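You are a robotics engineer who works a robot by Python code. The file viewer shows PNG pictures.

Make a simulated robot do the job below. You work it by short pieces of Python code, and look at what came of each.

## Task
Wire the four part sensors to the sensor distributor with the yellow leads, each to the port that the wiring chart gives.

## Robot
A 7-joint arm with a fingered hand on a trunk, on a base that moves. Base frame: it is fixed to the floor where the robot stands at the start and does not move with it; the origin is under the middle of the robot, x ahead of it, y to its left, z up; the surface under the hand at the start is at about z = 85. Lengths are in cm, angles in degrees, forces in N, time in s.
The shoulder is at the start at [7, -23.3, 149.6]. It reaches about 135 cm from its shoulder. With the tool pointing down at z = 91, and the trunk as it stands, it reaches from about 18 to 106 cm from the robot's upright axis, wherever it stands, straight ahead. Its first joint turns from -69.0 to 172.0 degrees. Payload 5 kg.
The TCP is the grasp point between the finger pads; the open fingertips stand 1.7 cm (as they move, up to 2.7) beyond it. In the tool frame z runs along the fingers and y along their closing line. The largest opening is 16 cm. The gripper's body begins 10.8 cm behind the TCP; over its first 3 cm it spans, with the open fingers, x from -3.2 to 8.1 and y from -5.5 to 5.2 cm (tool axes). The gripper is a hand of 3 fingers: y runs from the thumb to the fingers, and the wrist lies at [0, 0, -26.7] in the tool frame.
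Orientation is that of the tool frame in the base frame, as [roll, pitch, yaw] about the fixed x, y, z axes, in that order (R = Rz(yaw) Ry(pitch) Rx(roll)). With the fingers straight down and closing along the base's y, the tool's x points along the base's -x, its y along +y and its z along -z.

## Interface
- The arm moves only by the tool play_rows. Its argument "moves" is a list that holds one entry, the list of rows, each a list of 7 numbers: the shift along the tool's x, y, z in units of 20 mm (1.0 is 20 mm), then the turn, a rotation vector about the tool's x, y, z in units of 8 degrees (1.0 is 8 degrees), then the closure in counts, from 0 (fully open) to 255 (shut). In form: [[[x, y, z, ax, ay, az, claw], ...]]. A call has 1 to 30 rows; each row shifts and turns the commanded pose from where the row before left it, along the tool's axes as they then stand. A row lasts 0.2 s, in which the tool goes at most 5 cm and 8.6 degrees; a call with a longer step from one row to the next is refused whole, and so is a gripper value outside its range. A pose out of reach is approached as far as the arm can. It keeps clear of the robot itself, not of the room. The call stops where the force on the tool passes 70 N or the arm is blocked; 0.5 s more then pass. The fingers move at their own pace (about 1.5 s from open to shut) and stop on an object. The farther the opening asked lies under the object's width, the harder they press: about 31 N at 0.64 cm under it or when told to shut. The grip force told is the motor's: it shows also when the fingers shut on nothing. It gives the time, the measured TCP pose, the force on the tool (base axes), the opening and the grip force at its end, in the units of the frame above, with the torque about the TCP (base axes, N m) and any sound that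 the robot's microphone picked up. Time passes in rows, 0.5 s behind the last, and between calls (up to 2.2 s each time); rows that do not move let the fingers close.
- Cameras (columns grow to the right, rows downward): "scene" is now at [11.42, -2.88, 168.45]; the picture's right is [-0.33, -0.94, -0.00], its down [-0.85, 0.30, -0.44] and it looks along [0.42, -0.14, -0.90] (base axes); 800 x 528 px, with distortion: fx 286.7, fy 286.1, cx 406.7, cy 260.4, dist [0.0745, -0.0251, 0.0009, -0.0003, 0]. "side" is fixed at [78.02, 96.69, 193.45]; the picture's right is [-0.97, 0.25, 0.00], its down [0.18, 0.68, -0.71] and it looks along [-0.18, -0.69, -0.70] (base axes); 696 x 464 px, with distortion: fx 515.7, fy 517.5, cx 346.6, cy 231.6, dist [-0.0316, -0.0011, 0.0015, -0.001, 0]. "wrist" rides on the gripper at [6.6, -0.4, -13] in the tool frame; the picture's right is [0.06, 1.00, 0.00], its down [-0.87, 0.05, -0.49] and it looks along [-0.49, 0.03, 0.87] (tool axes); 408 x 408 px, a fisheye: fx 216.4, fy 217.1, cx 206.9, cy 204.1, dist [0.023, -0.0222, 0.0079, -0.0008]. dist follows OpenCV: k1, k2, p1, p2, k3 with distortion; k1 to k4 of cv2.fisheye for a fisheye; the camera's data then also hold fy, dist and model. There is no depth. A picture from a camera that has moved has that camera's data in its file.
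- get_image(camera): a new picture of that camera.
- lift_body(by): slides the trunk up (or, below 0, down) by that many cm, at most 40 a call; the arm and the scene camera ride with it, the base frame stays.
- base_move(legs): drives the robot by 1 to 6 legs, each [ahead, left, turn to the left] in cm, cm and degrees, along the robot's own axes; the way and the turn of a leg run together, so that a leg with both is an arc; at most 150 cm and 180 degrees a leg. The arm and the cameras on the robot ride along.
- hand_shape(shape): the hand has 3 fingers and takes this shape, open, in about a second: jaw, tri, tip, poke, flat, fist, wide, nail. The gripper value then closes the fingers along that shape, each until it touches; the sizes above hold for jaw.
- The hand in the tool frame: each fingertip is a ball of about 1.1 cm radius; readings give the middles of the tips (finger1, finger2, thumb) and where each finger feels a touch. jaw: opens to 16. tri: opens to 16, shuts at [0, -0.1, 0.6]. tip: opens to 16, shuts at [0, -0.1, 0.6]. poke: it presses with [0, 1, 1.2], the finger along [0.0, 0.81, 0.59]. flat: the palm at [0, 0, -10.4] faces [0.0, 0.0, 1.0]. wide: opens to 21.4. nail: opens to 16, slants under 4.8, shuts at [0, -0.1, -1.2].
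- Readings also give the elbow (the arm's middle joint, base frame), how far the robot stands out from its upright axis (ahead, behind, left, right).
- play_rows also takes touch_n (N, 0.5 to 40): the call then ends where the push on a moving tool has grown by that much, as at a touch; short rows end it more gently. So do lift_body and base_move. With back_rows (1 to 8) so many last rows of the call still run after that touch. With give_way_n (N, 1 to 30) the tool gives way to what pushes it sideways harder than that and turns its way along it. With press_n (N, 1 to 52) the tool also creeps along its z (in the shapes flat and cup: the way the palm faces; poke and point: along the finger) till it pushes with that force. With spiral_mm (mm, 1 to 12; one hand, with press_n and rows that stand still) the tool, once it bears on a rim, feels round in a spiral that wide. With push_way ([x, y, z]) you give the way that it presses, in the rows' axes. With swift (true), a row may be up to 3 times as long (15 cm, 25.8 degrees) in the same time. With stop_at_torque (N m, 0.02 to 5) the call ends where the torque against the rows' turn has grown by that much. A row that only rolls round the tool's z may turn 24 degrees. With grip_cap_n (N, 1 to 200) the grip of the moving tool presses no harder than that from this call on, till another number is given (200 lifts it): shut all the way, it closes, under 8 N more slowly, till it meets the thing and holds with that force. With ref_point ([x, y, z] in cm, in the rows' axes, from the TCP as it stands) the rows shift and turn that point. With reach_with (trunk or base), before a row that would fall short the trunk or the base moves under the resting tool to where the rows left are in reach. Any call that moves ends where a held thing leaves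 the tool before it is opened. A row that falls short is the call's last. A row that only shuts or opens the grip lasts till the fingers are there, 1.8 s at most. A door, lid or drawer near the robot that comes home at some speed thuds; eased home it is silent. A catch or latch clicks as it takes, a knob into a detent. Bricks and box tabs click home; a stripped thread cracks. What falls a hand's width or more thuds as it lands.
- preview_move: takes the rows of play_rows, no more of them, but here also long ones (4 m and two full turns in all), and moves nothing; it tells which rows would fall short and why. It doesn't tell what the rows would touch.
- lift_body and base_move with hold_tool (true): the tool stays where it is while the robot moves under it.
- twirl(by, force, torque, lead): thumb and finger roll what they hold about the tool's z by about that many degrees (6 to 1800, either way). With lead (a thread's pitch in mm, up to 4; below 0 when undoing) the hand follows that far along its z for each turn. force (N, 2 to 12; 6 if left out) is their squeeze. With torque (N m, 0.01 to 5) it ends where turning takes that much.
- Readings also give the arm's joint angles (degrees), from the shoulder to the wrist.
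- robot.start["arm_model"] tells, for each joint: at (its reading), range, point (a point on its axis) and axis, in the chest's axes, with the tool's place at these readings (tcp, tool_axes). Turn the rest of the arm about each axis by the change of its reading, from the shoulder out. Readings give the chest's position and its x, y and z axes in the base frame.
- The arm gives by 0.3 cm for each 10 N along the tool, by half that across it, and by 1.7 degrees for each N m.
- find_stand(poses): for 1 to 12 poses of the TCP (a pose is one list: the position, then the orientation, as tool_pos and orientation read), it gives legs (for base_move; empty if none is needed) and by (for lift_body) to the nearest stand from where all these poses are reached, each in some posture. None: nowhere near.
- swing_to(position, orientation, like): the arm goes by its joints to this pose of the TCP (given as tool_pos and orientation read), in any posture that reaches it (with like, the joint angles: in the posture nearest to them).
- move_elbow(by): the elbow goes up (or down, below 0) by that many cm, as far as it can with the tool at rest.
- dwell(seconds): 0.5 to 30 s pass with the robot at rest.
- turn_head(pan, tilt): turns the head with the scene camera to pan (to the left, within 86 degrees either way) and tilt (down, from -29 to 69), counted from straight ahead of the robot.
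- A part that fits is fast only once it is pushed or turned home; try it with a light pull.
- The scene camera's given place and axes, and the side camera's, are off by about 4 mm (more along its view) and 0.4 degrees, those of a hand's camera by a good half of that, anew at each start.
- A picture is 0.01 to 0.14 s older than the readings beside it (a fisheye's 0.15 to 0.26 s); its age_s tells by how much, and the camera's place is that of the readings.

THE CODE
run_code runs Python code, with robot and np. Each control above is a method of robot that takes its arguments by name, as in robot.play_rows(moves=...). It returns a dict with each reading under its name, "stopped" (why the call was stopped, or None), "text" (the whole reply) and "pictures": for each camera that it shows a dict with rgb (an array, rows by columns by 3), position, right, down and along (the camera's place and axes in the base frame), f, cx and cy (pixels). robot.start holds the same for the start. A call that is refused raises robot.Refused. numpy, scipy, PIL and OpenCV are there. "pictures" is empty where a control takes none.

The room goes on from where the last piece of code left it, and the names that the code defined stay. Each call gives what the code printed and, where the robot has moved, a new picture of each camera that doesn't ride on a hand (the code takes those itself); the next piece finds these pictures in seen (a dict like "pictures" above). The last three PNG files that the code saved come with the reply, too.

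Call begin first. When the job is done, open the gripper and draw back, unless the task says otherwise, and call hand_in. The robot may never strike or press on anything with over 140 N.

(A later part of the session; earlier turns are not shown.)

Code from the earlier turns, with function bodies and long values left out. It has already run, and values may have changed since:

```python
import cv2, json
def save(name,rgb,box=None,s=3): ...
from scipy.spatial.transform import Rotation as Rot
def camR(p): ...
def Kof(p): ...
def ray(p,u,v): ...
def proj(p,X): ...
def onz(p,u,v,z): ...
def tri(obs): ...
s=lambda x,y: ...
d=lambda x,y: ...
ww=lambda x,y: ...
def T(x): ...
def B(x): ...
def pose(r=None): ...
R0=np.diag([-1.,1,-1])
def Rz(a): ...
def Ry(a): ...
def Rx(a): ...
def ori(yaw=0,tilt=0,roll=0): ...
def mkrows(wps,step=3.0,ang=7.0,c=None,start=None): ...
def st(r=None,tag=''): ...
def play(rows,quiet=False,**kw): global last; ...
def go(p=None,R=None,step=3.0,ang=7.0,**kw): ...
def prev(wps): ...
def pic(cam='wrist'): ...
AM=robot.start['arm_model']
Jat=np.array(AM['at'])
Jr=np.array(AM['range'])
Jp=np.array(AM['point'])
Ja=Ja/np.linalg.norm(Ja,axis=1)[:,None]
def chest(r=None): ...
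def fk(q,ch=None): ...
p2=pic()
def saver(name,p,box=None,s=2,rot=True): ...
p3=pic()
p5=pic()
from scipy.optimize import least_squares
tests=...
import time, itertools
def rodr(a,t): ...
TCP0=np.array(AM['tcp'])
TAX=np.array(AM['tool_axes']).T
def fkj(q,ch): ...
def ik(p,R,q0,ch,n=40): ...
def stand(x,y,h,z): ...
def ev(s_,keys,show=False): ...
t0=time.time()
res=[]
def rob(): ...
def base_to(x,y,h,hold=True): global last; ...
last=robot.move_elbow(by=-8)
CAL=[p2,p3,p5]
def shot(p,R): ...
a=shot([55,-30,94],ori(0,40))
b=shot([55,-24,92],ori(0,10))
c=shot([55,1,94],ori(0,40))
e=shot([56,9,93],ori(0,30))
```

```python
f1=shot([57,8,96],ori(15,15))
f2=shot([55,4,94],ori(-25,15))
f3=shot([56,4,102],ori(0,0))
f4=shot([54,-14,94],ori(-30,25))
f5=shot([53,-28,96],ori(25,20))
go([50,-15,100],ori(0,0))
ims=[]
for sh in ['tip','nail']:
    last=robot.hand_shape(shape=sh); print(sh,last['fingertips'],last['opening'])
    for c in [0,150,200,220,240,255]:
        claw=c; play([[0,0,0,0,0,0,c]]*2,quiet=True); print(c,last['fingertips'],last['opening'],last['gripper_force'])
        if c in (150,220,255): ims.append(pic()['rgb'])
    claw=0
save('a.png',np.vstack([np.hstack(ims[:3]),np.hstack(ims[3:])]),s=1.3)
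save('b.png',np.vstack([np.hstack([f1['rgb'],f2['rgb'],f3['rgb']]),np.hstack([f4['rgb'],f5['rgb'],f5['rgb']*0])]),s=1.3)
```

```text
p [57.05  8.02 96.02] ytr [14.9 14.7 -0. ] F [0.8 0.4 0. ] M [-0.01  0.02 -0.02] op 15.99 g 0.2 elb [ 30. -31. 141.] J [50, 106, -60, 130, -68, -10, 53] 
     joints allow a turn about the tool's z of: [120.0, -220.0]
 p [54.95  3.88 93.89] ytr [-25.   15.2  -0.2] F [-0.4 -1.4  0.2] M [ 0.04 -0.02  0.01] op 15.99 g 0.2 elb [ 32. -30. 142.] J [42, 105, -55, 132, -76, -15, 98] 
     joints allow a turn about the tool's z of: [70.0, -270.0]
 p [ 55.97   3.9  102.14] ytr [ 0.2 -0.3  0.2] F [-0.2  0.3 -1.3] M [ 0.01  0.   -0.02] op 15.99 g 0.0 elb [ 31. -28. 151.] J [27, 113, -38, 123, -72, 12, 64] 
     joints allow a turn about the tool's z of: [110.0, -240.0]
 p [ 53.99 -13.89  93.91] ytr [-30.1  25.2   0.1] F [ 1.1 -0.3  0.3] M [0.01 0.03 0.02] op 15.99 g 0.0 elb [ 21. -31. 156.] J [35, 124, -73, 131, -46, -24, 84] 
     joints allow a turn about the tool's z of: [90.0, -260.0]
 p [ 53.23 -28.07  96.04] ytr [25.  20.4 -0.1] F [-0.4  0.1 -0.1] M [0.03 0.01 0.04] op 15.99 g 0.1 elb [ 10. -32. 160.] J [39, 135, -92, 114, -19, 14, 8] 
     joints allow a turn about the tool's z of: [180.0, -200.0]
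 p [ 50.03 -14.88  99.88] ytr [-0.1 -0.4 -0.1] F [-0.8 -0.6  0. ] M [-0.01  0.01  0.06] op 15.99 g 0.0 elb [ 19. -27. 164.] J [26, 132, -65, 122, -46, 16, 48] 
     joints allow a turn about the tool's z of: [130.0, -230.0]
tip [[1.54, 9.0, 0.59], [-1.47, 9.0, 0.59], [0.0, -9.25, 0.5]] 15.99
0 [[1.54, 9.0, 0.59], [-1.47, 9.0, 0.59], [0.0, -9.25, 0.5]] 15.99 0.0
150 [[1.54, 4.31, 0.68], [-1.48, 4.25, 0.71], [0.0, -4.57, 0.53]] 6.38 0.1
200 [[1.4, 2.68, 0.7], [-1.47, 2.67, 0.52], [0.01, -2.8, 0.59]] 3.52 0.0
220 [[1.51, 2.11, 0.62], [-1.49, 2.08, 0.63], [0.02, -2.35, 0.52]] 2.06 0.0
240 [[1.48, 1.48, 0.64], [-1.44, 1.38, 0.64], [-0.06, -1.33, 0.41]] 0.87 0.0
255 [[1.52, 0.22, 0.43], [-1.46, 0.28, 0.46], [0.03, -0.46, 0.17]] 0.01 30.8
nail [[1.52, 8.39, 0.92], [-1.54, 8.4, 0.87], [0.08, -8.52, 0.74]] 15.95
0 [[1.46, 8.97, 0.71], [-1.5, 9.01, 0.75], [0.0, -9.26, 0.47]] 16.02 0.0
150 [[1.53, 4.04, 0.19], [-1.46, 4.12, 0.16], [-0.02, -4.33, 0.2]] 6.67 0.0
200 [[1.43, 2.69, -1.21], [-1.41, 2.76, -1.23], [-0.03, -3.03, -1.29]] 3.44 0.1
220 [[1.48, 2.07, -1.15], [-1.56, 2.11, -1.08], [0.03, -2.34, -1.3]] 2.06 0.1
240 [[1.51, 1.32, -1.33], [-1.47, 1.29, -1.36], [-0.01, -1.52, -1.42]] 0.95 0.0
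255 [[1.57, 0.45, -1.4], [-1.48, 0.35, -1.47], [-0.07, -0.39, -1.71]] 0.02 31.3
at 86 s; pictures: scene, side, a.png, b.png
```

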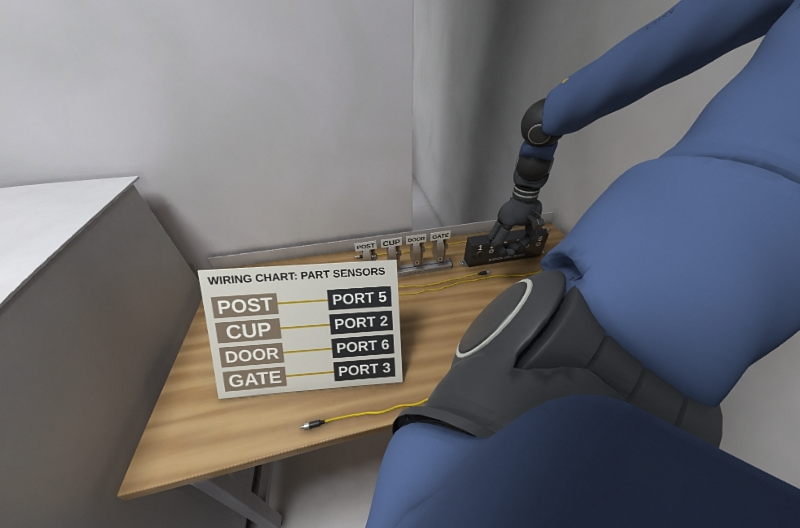

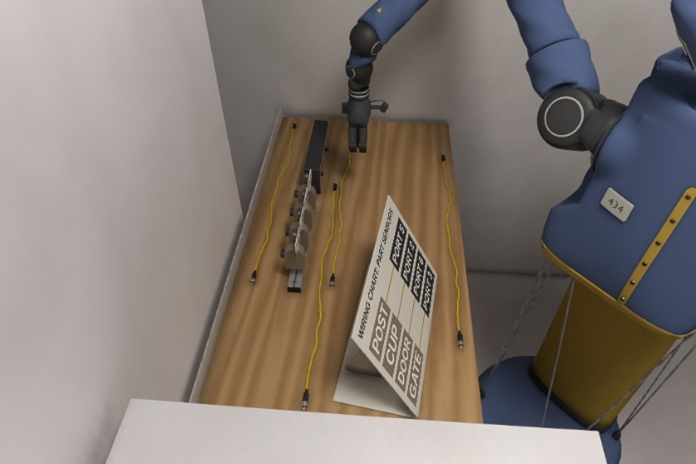

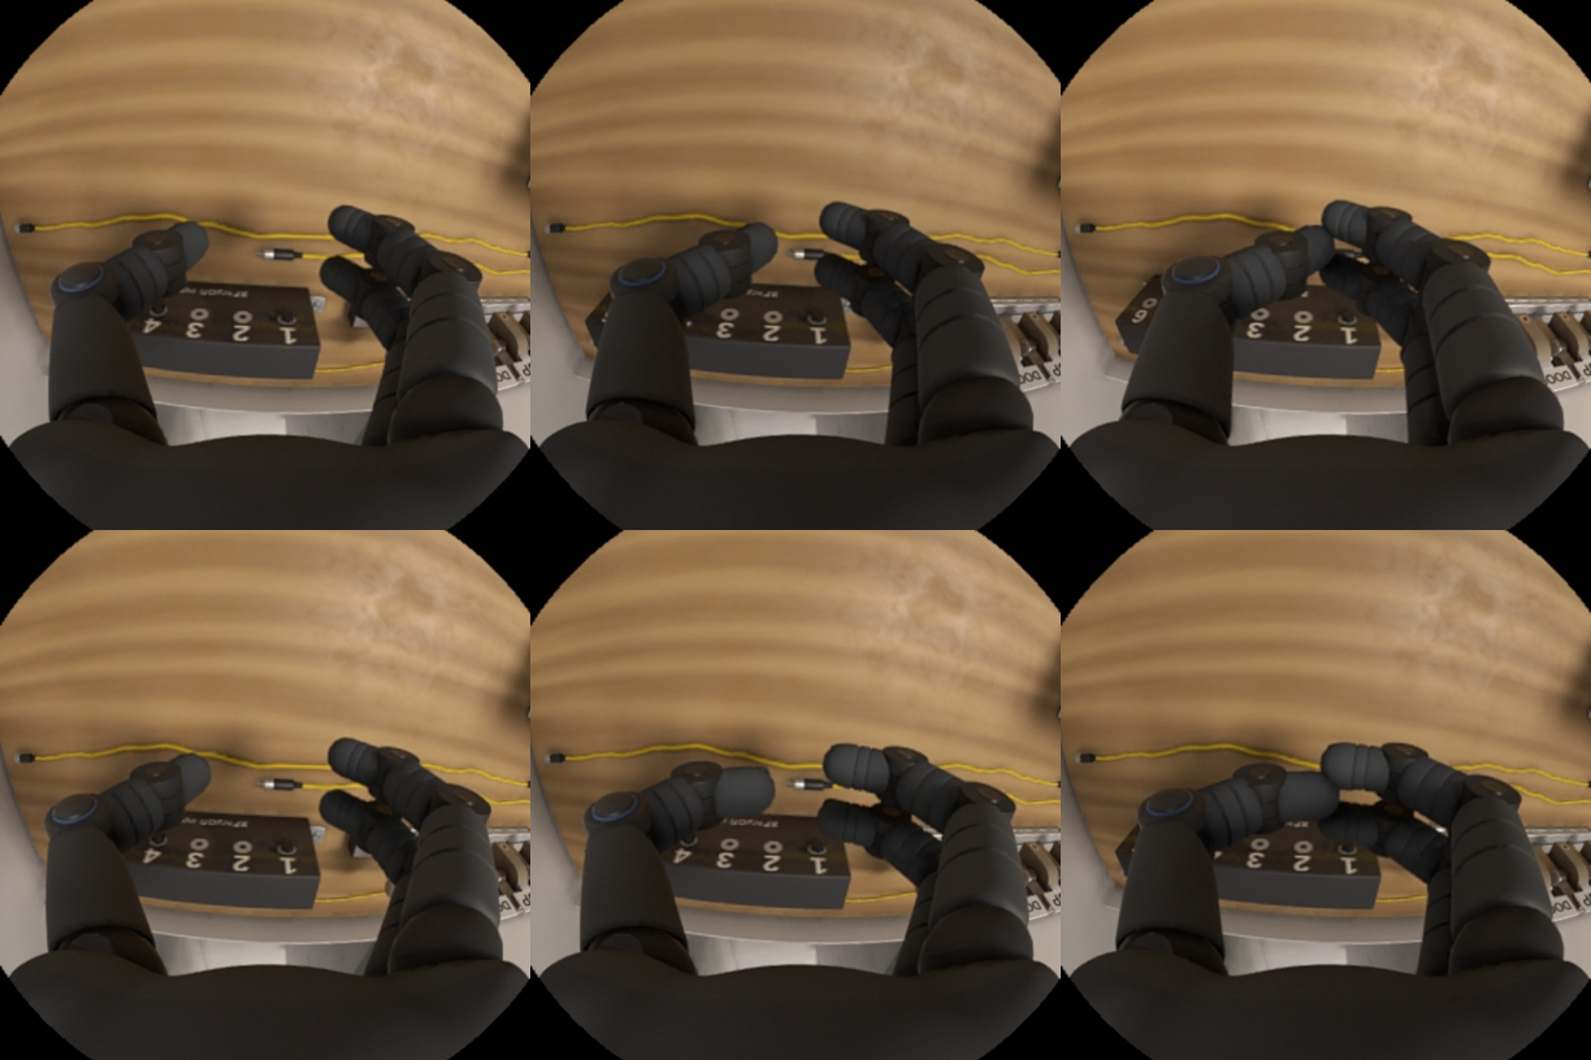

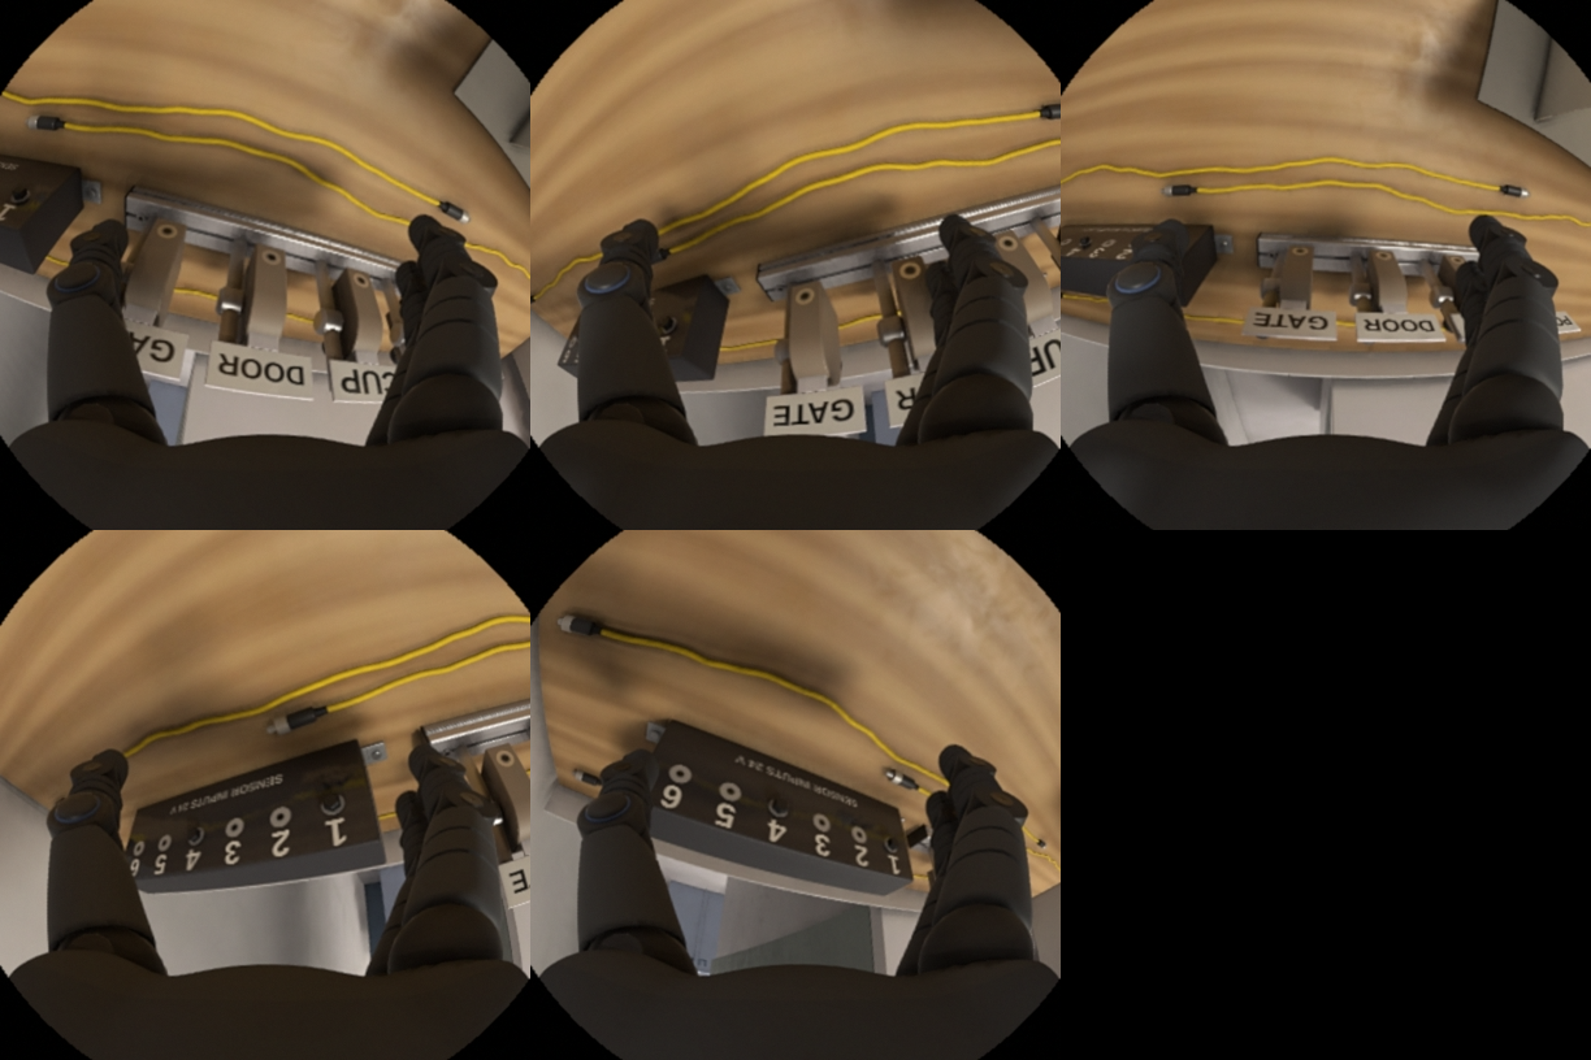

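```python
from scipy import ndimage as ndi
def gray(p): return p['rgb'].astype(float).mean(2)
def hole_px(p,uv,rad=5):
    g=gray(p); u,v=uv
    if not(12<u<396 and 12<v<396): return None
    dog=ndi.gaussian_filter(g,3.0)-ndi.gaussian_filter(g,1.3)
    u0,v0=int(round(u)),int(round(v))
    w=dog[v0-rad:v0+rad+1,u0-rad:u0+rad+1]; j,i=np.unravel_index(w.argmax(),w.shape)
    j+=v0-rad;i+=u0-rad
    du=0.5*(dog[j,i-1]-dog[j,i+1])/(dog[j,i-1]-2*dog[j,i]+dog[j,i+1]); dv=0.5*(dog[j-1,i]-dog[j+1,i])/(dog[j-1,i]-2*dog[j,i]+dog[j+1,i])
    return np.array([i+du,j+dv]),dog[j,i]
k25=lambda p,x,y:(p,x/2.5-.5,y/2.5-.5)
k2=lambda p,x,y:(p,x/2-.5,y/2-.5)
k13=lambda p,x,y:(p,x/1.3-.5,y/1.3-.5)
a,b,c,e=CAL[3:7]
H={}
H['2']=tri([k25(p2,543,438),k25(p5,409,396),k2(b,1373-816,495)])[0]
H['3']=tri([k25(p2,438,433),k25(p5,312,394),k2(b,1283-816,495),k2(a,573,397)])[0]
H['5']=tri([k25(p3,276,437),k25(p5,153,396),k2(b,1092-816,484),k2(a,406,387)])[0]
H['6']=tri([k25(p2,169,426),k25(p5,92,400),k2(a,319,383)])[0]
H['GATE']=tri([k25(c,530,485),k25(e,311,511),k13(f1,167,231)])[0]
H['DOOR']=tri([k25(c,720,496),k25(e,517,524),k13(f1,273,257)])[0]
H['CUP']=tri([k25(e,720,534),k13(f1,361,281),k25(p5,1006,459)])[0]
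H['POST']=2*H['CUP']-H['DOOR']
print(H)
OBS=[];tiles=[]
for i,p in enumerate(CAL):
    row=[]
    for k,X in H.items():
        uv=proj(p,X); h=hole_px(p,uv,3); t=np.zeros((100,100,3),np.uint8)
        if h is not None:
            u,v=h[0]; M=np.array([[4,0,50-4*u],[0,4,50-4*v]]); t=cv2.warpAffine(p['rgb'],M,(100,100),flags=cv2.INTER_CUBIC)
            cv2.circle(t,(50,50),1,(255,0,0),-1); cv2.putText(t,'%d %s %.0f'%(i,k[0],h[1]),(2,12),0,0.4,(0,255,0))
            OBS.append((i,k,h[0],h[1]))
        row.append(t)
    tiles.append(np.vstack(row))
save('a.png',np.hstack(tiles),s=1.2)
def ortho(p,c,z,w=8,h=4,res=100,yaw=0):
    # top view: right = -Y', up = +X'
    gx,gy=np.meshgrid((np.arange(int(w*res))-w*res/2)/res,(np.arange(int(h*res))-h*res/2)/res)
    D=np.stack([-gy,-gx,0*gx],-1)@Rz(yaw).T
    uv=proj(p,D+[c[0],c[1],z]).astype(np.float32)
    return cv2.remap(p['rgb'],uv[...,0],uv[...,1],cv2.INTER_CUBIC)
print(tri([k25(p2,700,285),k25(p5,561,238),k25(c,236,306),k13(f4,328,711-530)]))
o=[ortho(p,(57.1,-13.2),85.7) for p in (p5,f4,p2,b)]
for t in o:
    for x in range(0,800,100): cv2.line(t,(x,0),(x,15),(255,255,255)); 
    for x in range(0,400,100): cv2.line(t,(0,x),(15,x),(255,255,255)); 
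save('b.png',np.vstack([np.hstack(o[:2]),np.hstack(o[2:])]),s=1)
```

```text
{'2': array([ 61.32, -16.98,  91.01]), '3': array([ 61.3 , -21.35,  91.06]), '5': array([ 61.34, -30.14,  91.03]), '6': array([ 61.31, -34.48,  91.03]), 'GATE': array([61.64,  1.39, 90.82]), 'DOOR': array([61.58,  9.55, 90.86]), 'CUP': array([61.65, 17.71, 90.8 ]), 'POST': array([61.72, 25.87, 90.73])}
(array([ 57.06, -10.92,  85.46]), [[-0.0, 0.3], [-0.1, 0.4], [0.2, 0.1], [-0.4, -0.7]])
at 86 s; pictures: a.png, b.png
```

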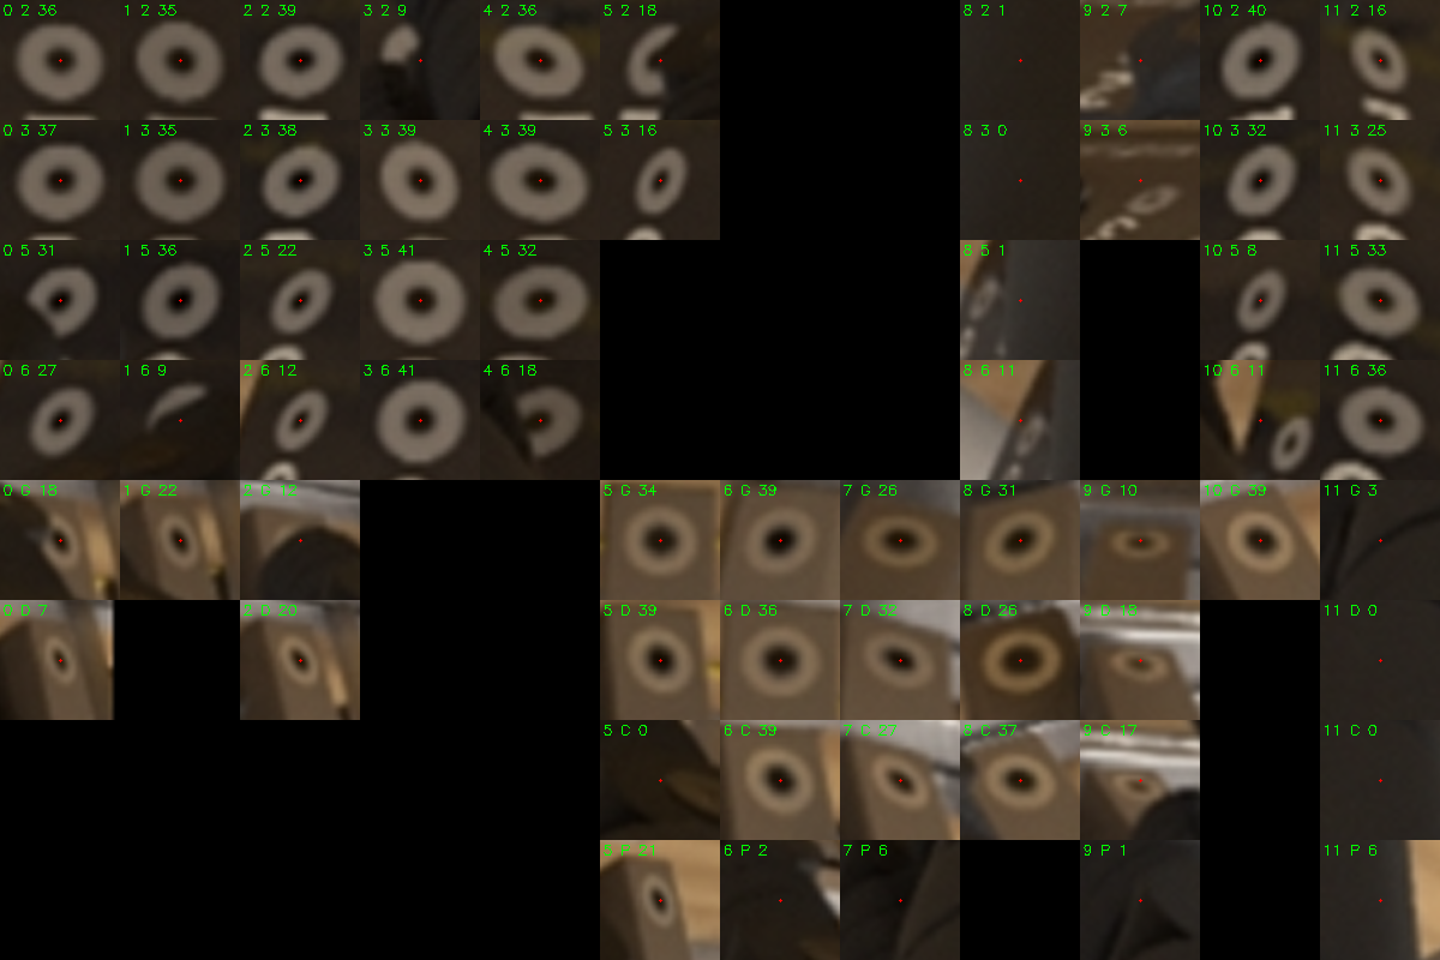

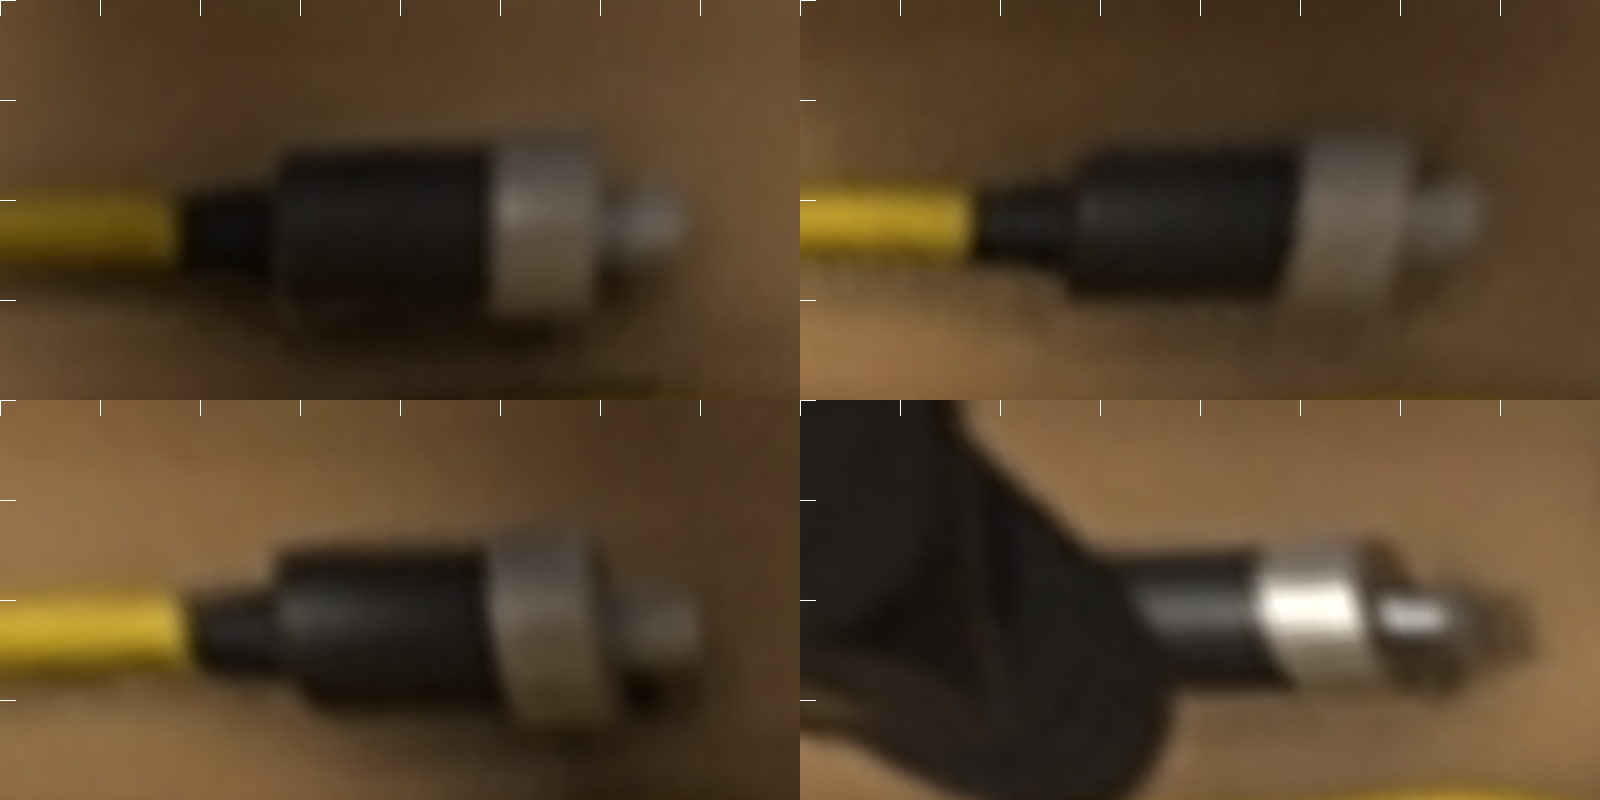

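```python
good=[o for o in OBS if o[3]>15 and (o[0],o[1]) not in [(5,'2'),(4,'6'),(0,'5'),(0,'GATE'),(9,'CUP'),(9,'DOOR')]]
keys=['2','3','5','6','GATE','DOOR','CUP']
good=[o for o in good if o[1] in keys]
# nominal mount from data
for p in CAL[:3]:
    tp,tR=p['tool']; print((p['position']-tp)@tR,(tR.T@camR(p)).round(3).tolist())
def corr(p,x):
    q=dict(p); tR=p['tool'][1]
    q['position']=p['position']+tR@x[:3]
    dR=tR@Rot.from_rotvec(x[3:6],degrees=True).as_matrix()@tR.T
    for k in ('right','down','along'): q[k]=dR@p[k]
    return q
def resid(x):
    P=[corr(p,x) for p in CAL]; X=x[6:].reshape(-1,3)
    r=[(proj(P[i],X[keys.index(k)])-uv)/0.4 for i,k,uv,_ in good]
    return np.r_[np.concatenate(r),x[:3]/0.25,x[3:6]/0.25]
x0=np.r_[np.zeros(6),np.concatenate([H[k] for k in keys])]
s_=least_squares(resid,x0); XC=s_.x[:6]
cov=np.linalg.inv(s_.jac.T@s_.jac)
print(XC,np.sqrt(np.diag(cov))[:6],'rms',0.4*np.sqrt(np.mean(s_.fun[:-6]**2)))
for k,X in zip(keys,s_.x[6:].reshape(-1,3)): H[k]=X; print(k,X)
for o,r_ in zip(good,s_.fun[:-6].reshape(-1,2)*0.4): print(o[0],o[1],r_,end='; ')
```

```text
[  6.67  -0.41 -12.98] [[0.063, -0.869, -0.491], [0.998, 0.055, 0.031], [0.0, -0.492, 0.87]]
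[  6.81  -0.34 -13.06] [[0.063, -0.871, -0.488], [0.998, 0.055, 0.031], [0.0, -0.489, 0.873]]
[  6.7   -0.4  -12.85] [[0.064, -0.868, -0.493], [0.998, 0.056, 0.032], [0.0, -0.494, 0.87]]
[-0.16  0.32  0.23  0.01  0.29 -0.09] [0.07 0.06 0.05 0.1  0.17 0.07] rms 0.4876520491029161
2 [ 61.47 -16.62  90.89]
3 [ 61.5  -21.    90.88]
5 [ 61.47 -29.75  90.93]
6 [ 61.48 -34.13  90.97]
GATE [61.6   1.8  90.79]
DOOR [61.66  9.86 90.71]
CUP [61.55 17.91 90.77]
0 2 [0.82 0.19]; 0 3 [1.02 0.3 ]; 0 6 [0.71 0.76]; 1 2 [0.47 0.16]; 1 3 [0.81 0.09]; 1 5 [0.98 0.1 ]; 1 GATE [-0.67  0.3 ]; 2 2 [-0.31  0.2 ]; 2 3 [-0.25  0.13]; 2 5 [-0.52  0.27]; 2 DOOR [-0.07  0.46]; 3 3 [-0.37 -0.05]; 3 5 [-0.32  0.04]; 3 6 [-0.56  0.33]; 4 2 [-0.83  0.61]; 4 3 [-0.69  0.7 ]; 4 5 [-0.2   0.55]; 5 3 [-0.88 -0.32]; 5 GATE [ 0.35 -0.26]; 5 DOOR [ 0.8  -0.52]; 6 GATE [-0.34  0.17]; 6 DOOR [-0.1   0.12]; 6 CUP [0.05 0.14]; 7 GATE [-0.2   0.33]; 7 DOOR [-0.86  0.12]; 7 CUP [-0.    0.26]; 8 GATE [-0.08  0.01]; 8 DOOR [ 0.17 -0.21]; 8 CUP [-0.22 -0.31]; 10 2 [-0.32 -0.41]; 10 3 [ 0.05 -0.18]; 10 GATE [ 0.4  -0.69]; 11 2 [ 0.29 -0.75]; 11 3 [ 0.09 -0.9 ]; 11 5 [ 0.34 -1.01]; 11 6 [ 0.42 -0.94];
at 86 s; pictures: none, as the robot has not moved
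```

```python
# mean camera mount in tool frame
ms=[];rs=[]
for p in CAL:
    tp,tR=p['tool']; ms.append((p['position']-tp)@tR); rs.append(tR.T@camR(p))
Rm=Rot.from_rotvec(XC[3:6],degrees=True).as_matrix()@Rot.from_matrix(np.array(rs)).mean().as_matrix()
CT=dict(p2); CT.update(position=np.mean(ms,0)+XC[:3],right=Rm[:,0],down=Rm[:,1],along=Rm[:,2]); CT.pop('rgb'); CT.pop('tool')
print(CT)
def planeview(cam,rgb,o,ex,ey,w,h,res=60,grid=True):
    gx,gy=np.meshgrid((np.arange(int(w*res))-w*res/2)/res,(np.arange(int(h*res))-h*res/2)/res)
    uv=proj(cam,np.array(o,float)+gx[...,None]*np.array(ex,float)+gy[...,None]*np.array(ey,float)).astype(np.float32)
    t=cv2.remap(rgb,uv[...,0],uv[...,1],cv2.INTER_CUBIC)
    t=(255*(t/255.)**0.6).astype(np.uint8)
    if grid:
        for i in range(-int(w/2),int(w/2)+1):
            for j in range(-int(h/2),int(h/2)+1):
                cv2.circle(t,(int(w*res/2+i*res),int(h*res/2+j*res)),2,(255,0,0) if i==0 or j==0 else (0,255,255),-1)
    return t
o=[planeview(CT,im,[1.2,0,-4],[0,1,0],[0,0,1],16,12,48) for im in (ims[1],ims[4])]+[planeview(CT,im,[0.2,0,-4],[0,1,0],[0,0,1],16,12,48) for im in (ims[1],ims[4])]
save('a.png',np.vstack([np.hstack(o[:2]),np.hstack(o[2:])]),s=1)
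C=lambda p:corr(p,XC)
print('label GATE',tri([k25(C(c),604,743),k13(C(f2),866-530,432),k13(C(f3),1337-1060,340)]))
print('label DOOR',tri([k25(C(e),600,806),k13(C(f1),312,398),k13(C(f3),1447-1060,342)]))
print('chart back corner',tri([k25(C(e),906,69),k13(C(f1),454,92),k13(C(f3),1478-1060,99)]))
print('A left boot',tri([k25(C(e),902,333),k13(C(f1),441,204),k13(C(f3),1499-1060,188)]))
print('rail front bottom right',tri([k25(C(c),424,368),k13(C(f1),130,186),k13(C(f3),1258-1060,234)]))
print('rail left',tri([k25(C(c),991,433),k25(C(e),908,455)]))
```

```text
{'position': array([  6.51,  -0.1 , -12.7 ]), 'right': array([0.06, 1.  , 0.  ]), 'down': array([-0.87,  0.06, -0.49]), 'along': array([-0.49,  0.03,  0.87]), 'f': 216.4, 'cx': 206.9, 'cy': 204.1, 'fy': 217.1, 'dist': array([ 0.02, -0.02,  0.01, -0.  ]), 'model': 'fisheye', 'age_s': 0.21}
label GATE (array([ 63.08,   5.14, 100.76]), [[1.5, 1.2], [-0.6, -2.2], [-1.4, 1.0]])
label DOOR (array([ 63.01,  13.18, 100.78]), [[1.2, 0.5], [1.1, 0.3], [-2.1, -0.1]])
chart back corner (array([44.59, 19.17, 85.77]), [[0.5, -0.1], [0.9, -0.5], [-0.7, 0.8]])
A left boot (array([53.89, 24.05, 85.85]), [[0.1, 0.5], [-0.2, -1.0], [0.3, 0.4]])
rail front bottom right (array([62.17, -3.47, 85.08]), [[-2.2, 0.8], [1.4, -0.1], [0.6, -0.1]])
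rail left (array([62.84, 31.87, 84.29]), [[0.2, -0.3], [-0.2, 0.4]])
at 86 s; pictures: a.png
```

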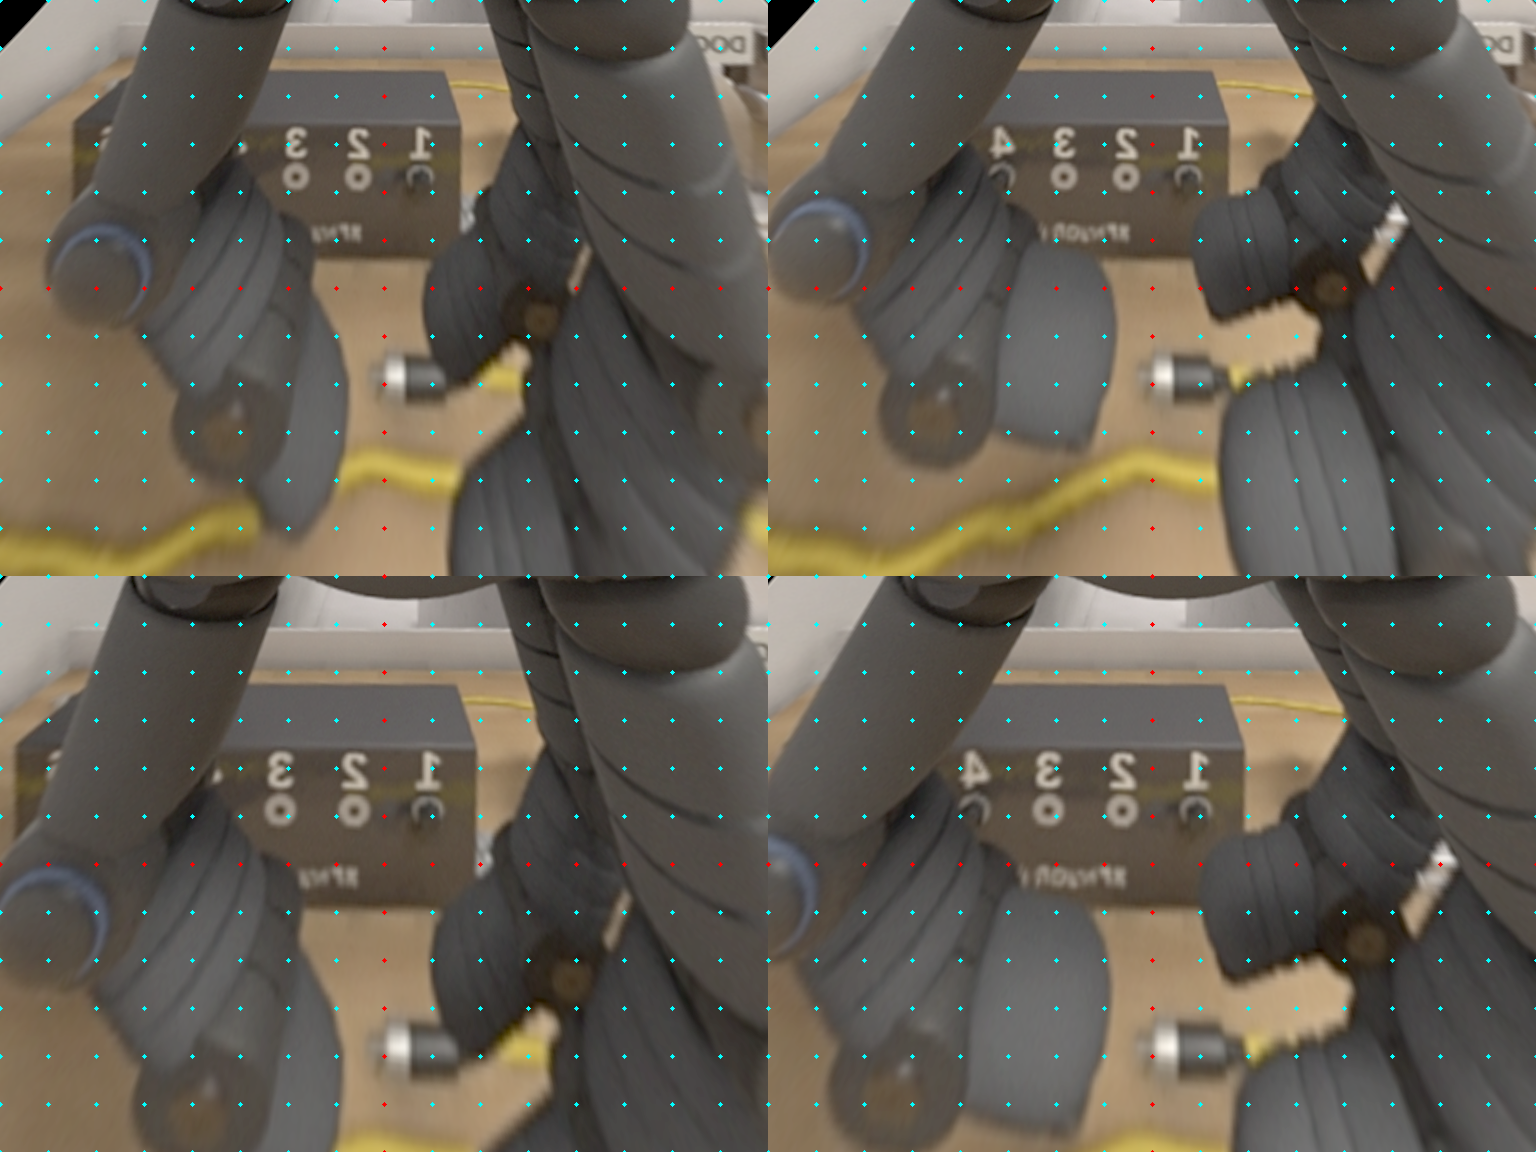

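```python
def wp():
    p=dict(CT); r=robot.get_image(camera='wrist')['pictures']['wrist']; p['rgb']=r['rgb']
    # use the picture's own pose reading with the fitted mount correction
    q=dict(r)
    for k in ('position','right','down','along'): q[k]=T(q[k])
    q['tool']=pose(); return corr(q,XC)
def hold(c,n=2,**kw):
    global claw
    claw=c; return play([[0,0,0,0,0,0,c]]*n,**kw)
hold(210,quiet=True)
go([48,-33,104],ori(-90,0))
robot.dwell(seconds=0.5); g1=wp()
go([56,-40,104],ori(-90,0))
robot.dwell(seconds=0.5); g2=wp()
go([70,-40,106],ori(-90,0))
robot.dwell(seconds=0.5); g3=wp()
saver('a.png',g1,s=2);saver('b.png',g2,s=2);saver('c.png',g3,s=2)
```

```text
p [ 47.72 -33.03 104.02] ytr [-89.9   0.1  -0.2] F [-0.3 -0.   0.3] M [-0.01  0.02  0.  ] op 2.54 g 0.0 elb [  9. -31. 162.] J [40, 137, -79, 109, -53, 23, 116] 
     joints allow a turn about the tool's z of: [60.0, -310.0]
 p [ 56.15 -40.08 104.26] ytr [-90.2  -0.1   0.1] F [ 0.2 -0.2  0.6] M [ 0.02  0.04 -0.02] op 2.54 g 0.2 elb [ 16. -31. 159.] J [35, 130, -77, 92, -54, 30, 109] 
     joints allow a turn about the tool's z of: [70.0, -340.0]
 p [ 70.13 -39.87 105.85] ytr [-89.8  -0.2  -0. ] F [0.  0.  0.2] M [-0.01 -0.04 -0.04] op 2.54 g 0.0 elb [ 28. -27. 155.] J [21, 119, -62, 72, -61, 36, 103] 
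     joints allow a turn about the tool's z of: [80.0, -360.0]
at 97 s; pictures: scene, side, a.png, b.png, c.png
```

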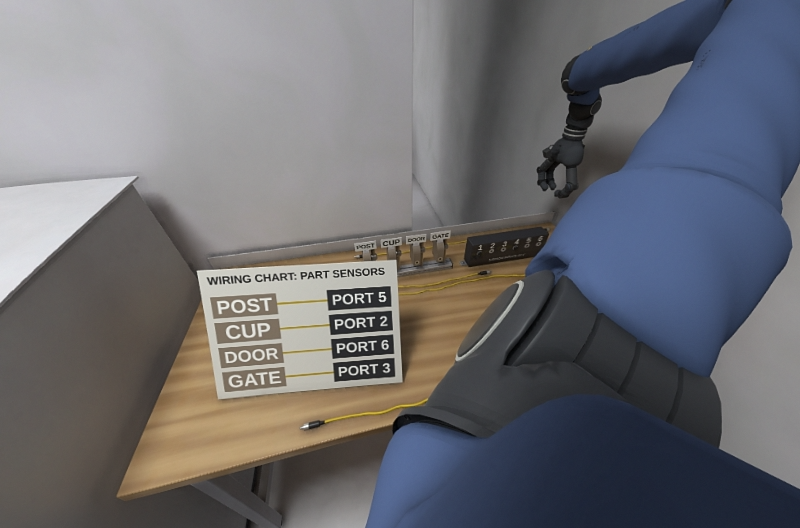

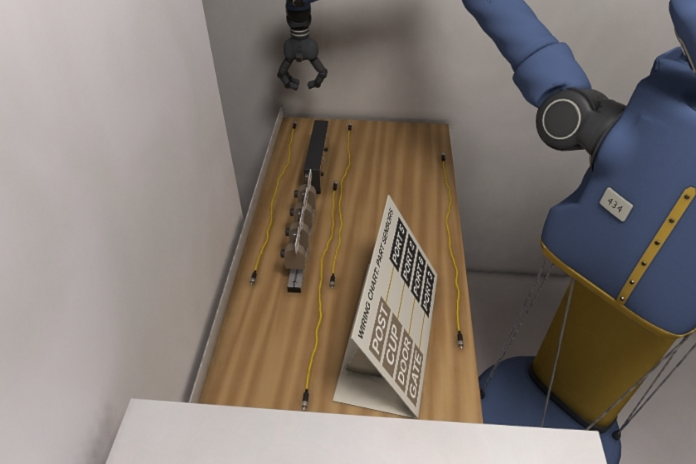

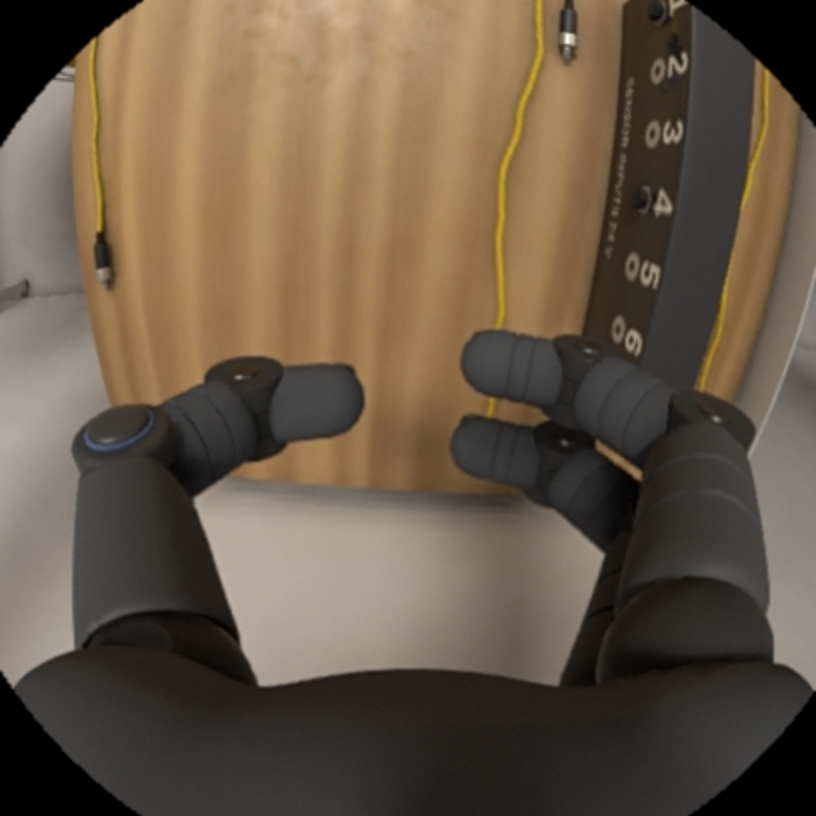

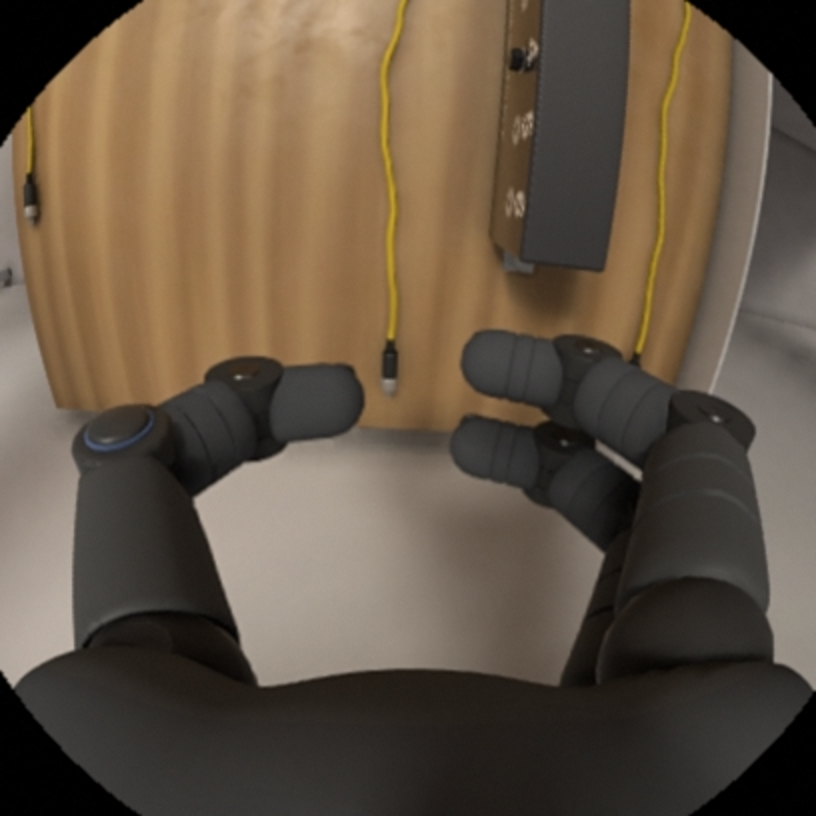

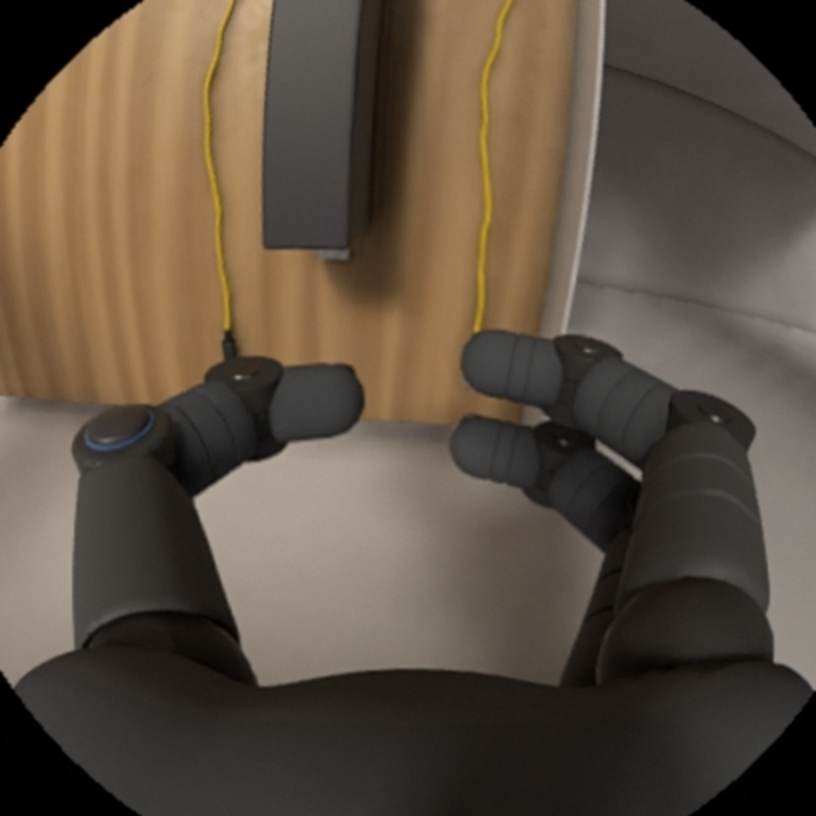

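```python
oz=lambda p,x,y,z,s=2:onz(p,x/s-.5,y/s-.5,z)
print('edge',oz(g2,400,430,85),oz(g2,56,407,85),oz(g3,400,421,85),'wall foot',oz(g1,50,294,0),oz(g3,700,297,0))
print('rim foot',oz(g3,545,300,85),oz(g3,573,60,85),oz(g2,700,300,85))
for z in (87,88,89,90,91): print(z,'rim top',oz(g3,575,295,z)[0],oz(g2,741,290,z)[0],oz(g1,795,340,z)[0])
print('A right',oz(g2,391,341,85.6),oz(g2,390,394,85.6),'K boot',oz(g2,637,355,85.6))
print('F right',tri([k2(g1,100,233),k2(g2,30,174)]))
go([55,-45.5,93],ori(-90,0))
robot.dwell(seconds=0.5); g4=wp()
save('a.png',planeview(g4,g4['rgb'],[54,-48,85.6],[1,0,0],[0,-1,0],10,10,80),s=1); saver('b.png',g4,s=2)
```

```text
edge [ 56.13 -53.72  85.  ] [ 18.23 -53.66  85.  ] [ 70.16 -53.44  85.  ] wall foot [-79.04 -54.45   0.  ] [163.22 -52.24   0.  ]
rim foot [ 81.25 -41.36  85.  ] [ 81.18 -21.62  85.  ] [ 81.24 -39.36  85.  ]
87 rim top 82.94410417559112 83.99404521598923 84.61720888608642
88 rim top 82.5341338342998 83.06242744500385 83.37481256276402
89 rim top 82.12416349300847 82.13080967401845 82.13241623944164
90 rim top 81.71419315171714 81.19919190303307 80.89001991611926
91 rim top 81.30422281042581 80.26757413204768 79.64762359279686
A right [ 55.08 -45.41  85.6 ] [ 55.17 -49.97  85.6 ] K boot [ 75.69 -44.92  85.6 ]
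F right (array([ 20.65, -29.18,  84.83]), [[-0.3, 0.4], [0.3, -0.4]])
 p [ 55.03 -45.5   92.97] ytr [-90.3   0.4   0. ] F [ 0.2  0.9 -1. ] M [0.02 0.01 0.01] op 2.55 g 0.1 elb [ 19. -33. 154.] J [39, 124, -90, 87, -45, 27, 107] 
     joints allow a turn about the tool's z of: [80.0, -340.0]
at 99 s; pictures: scene, side, a.png, b.png
```

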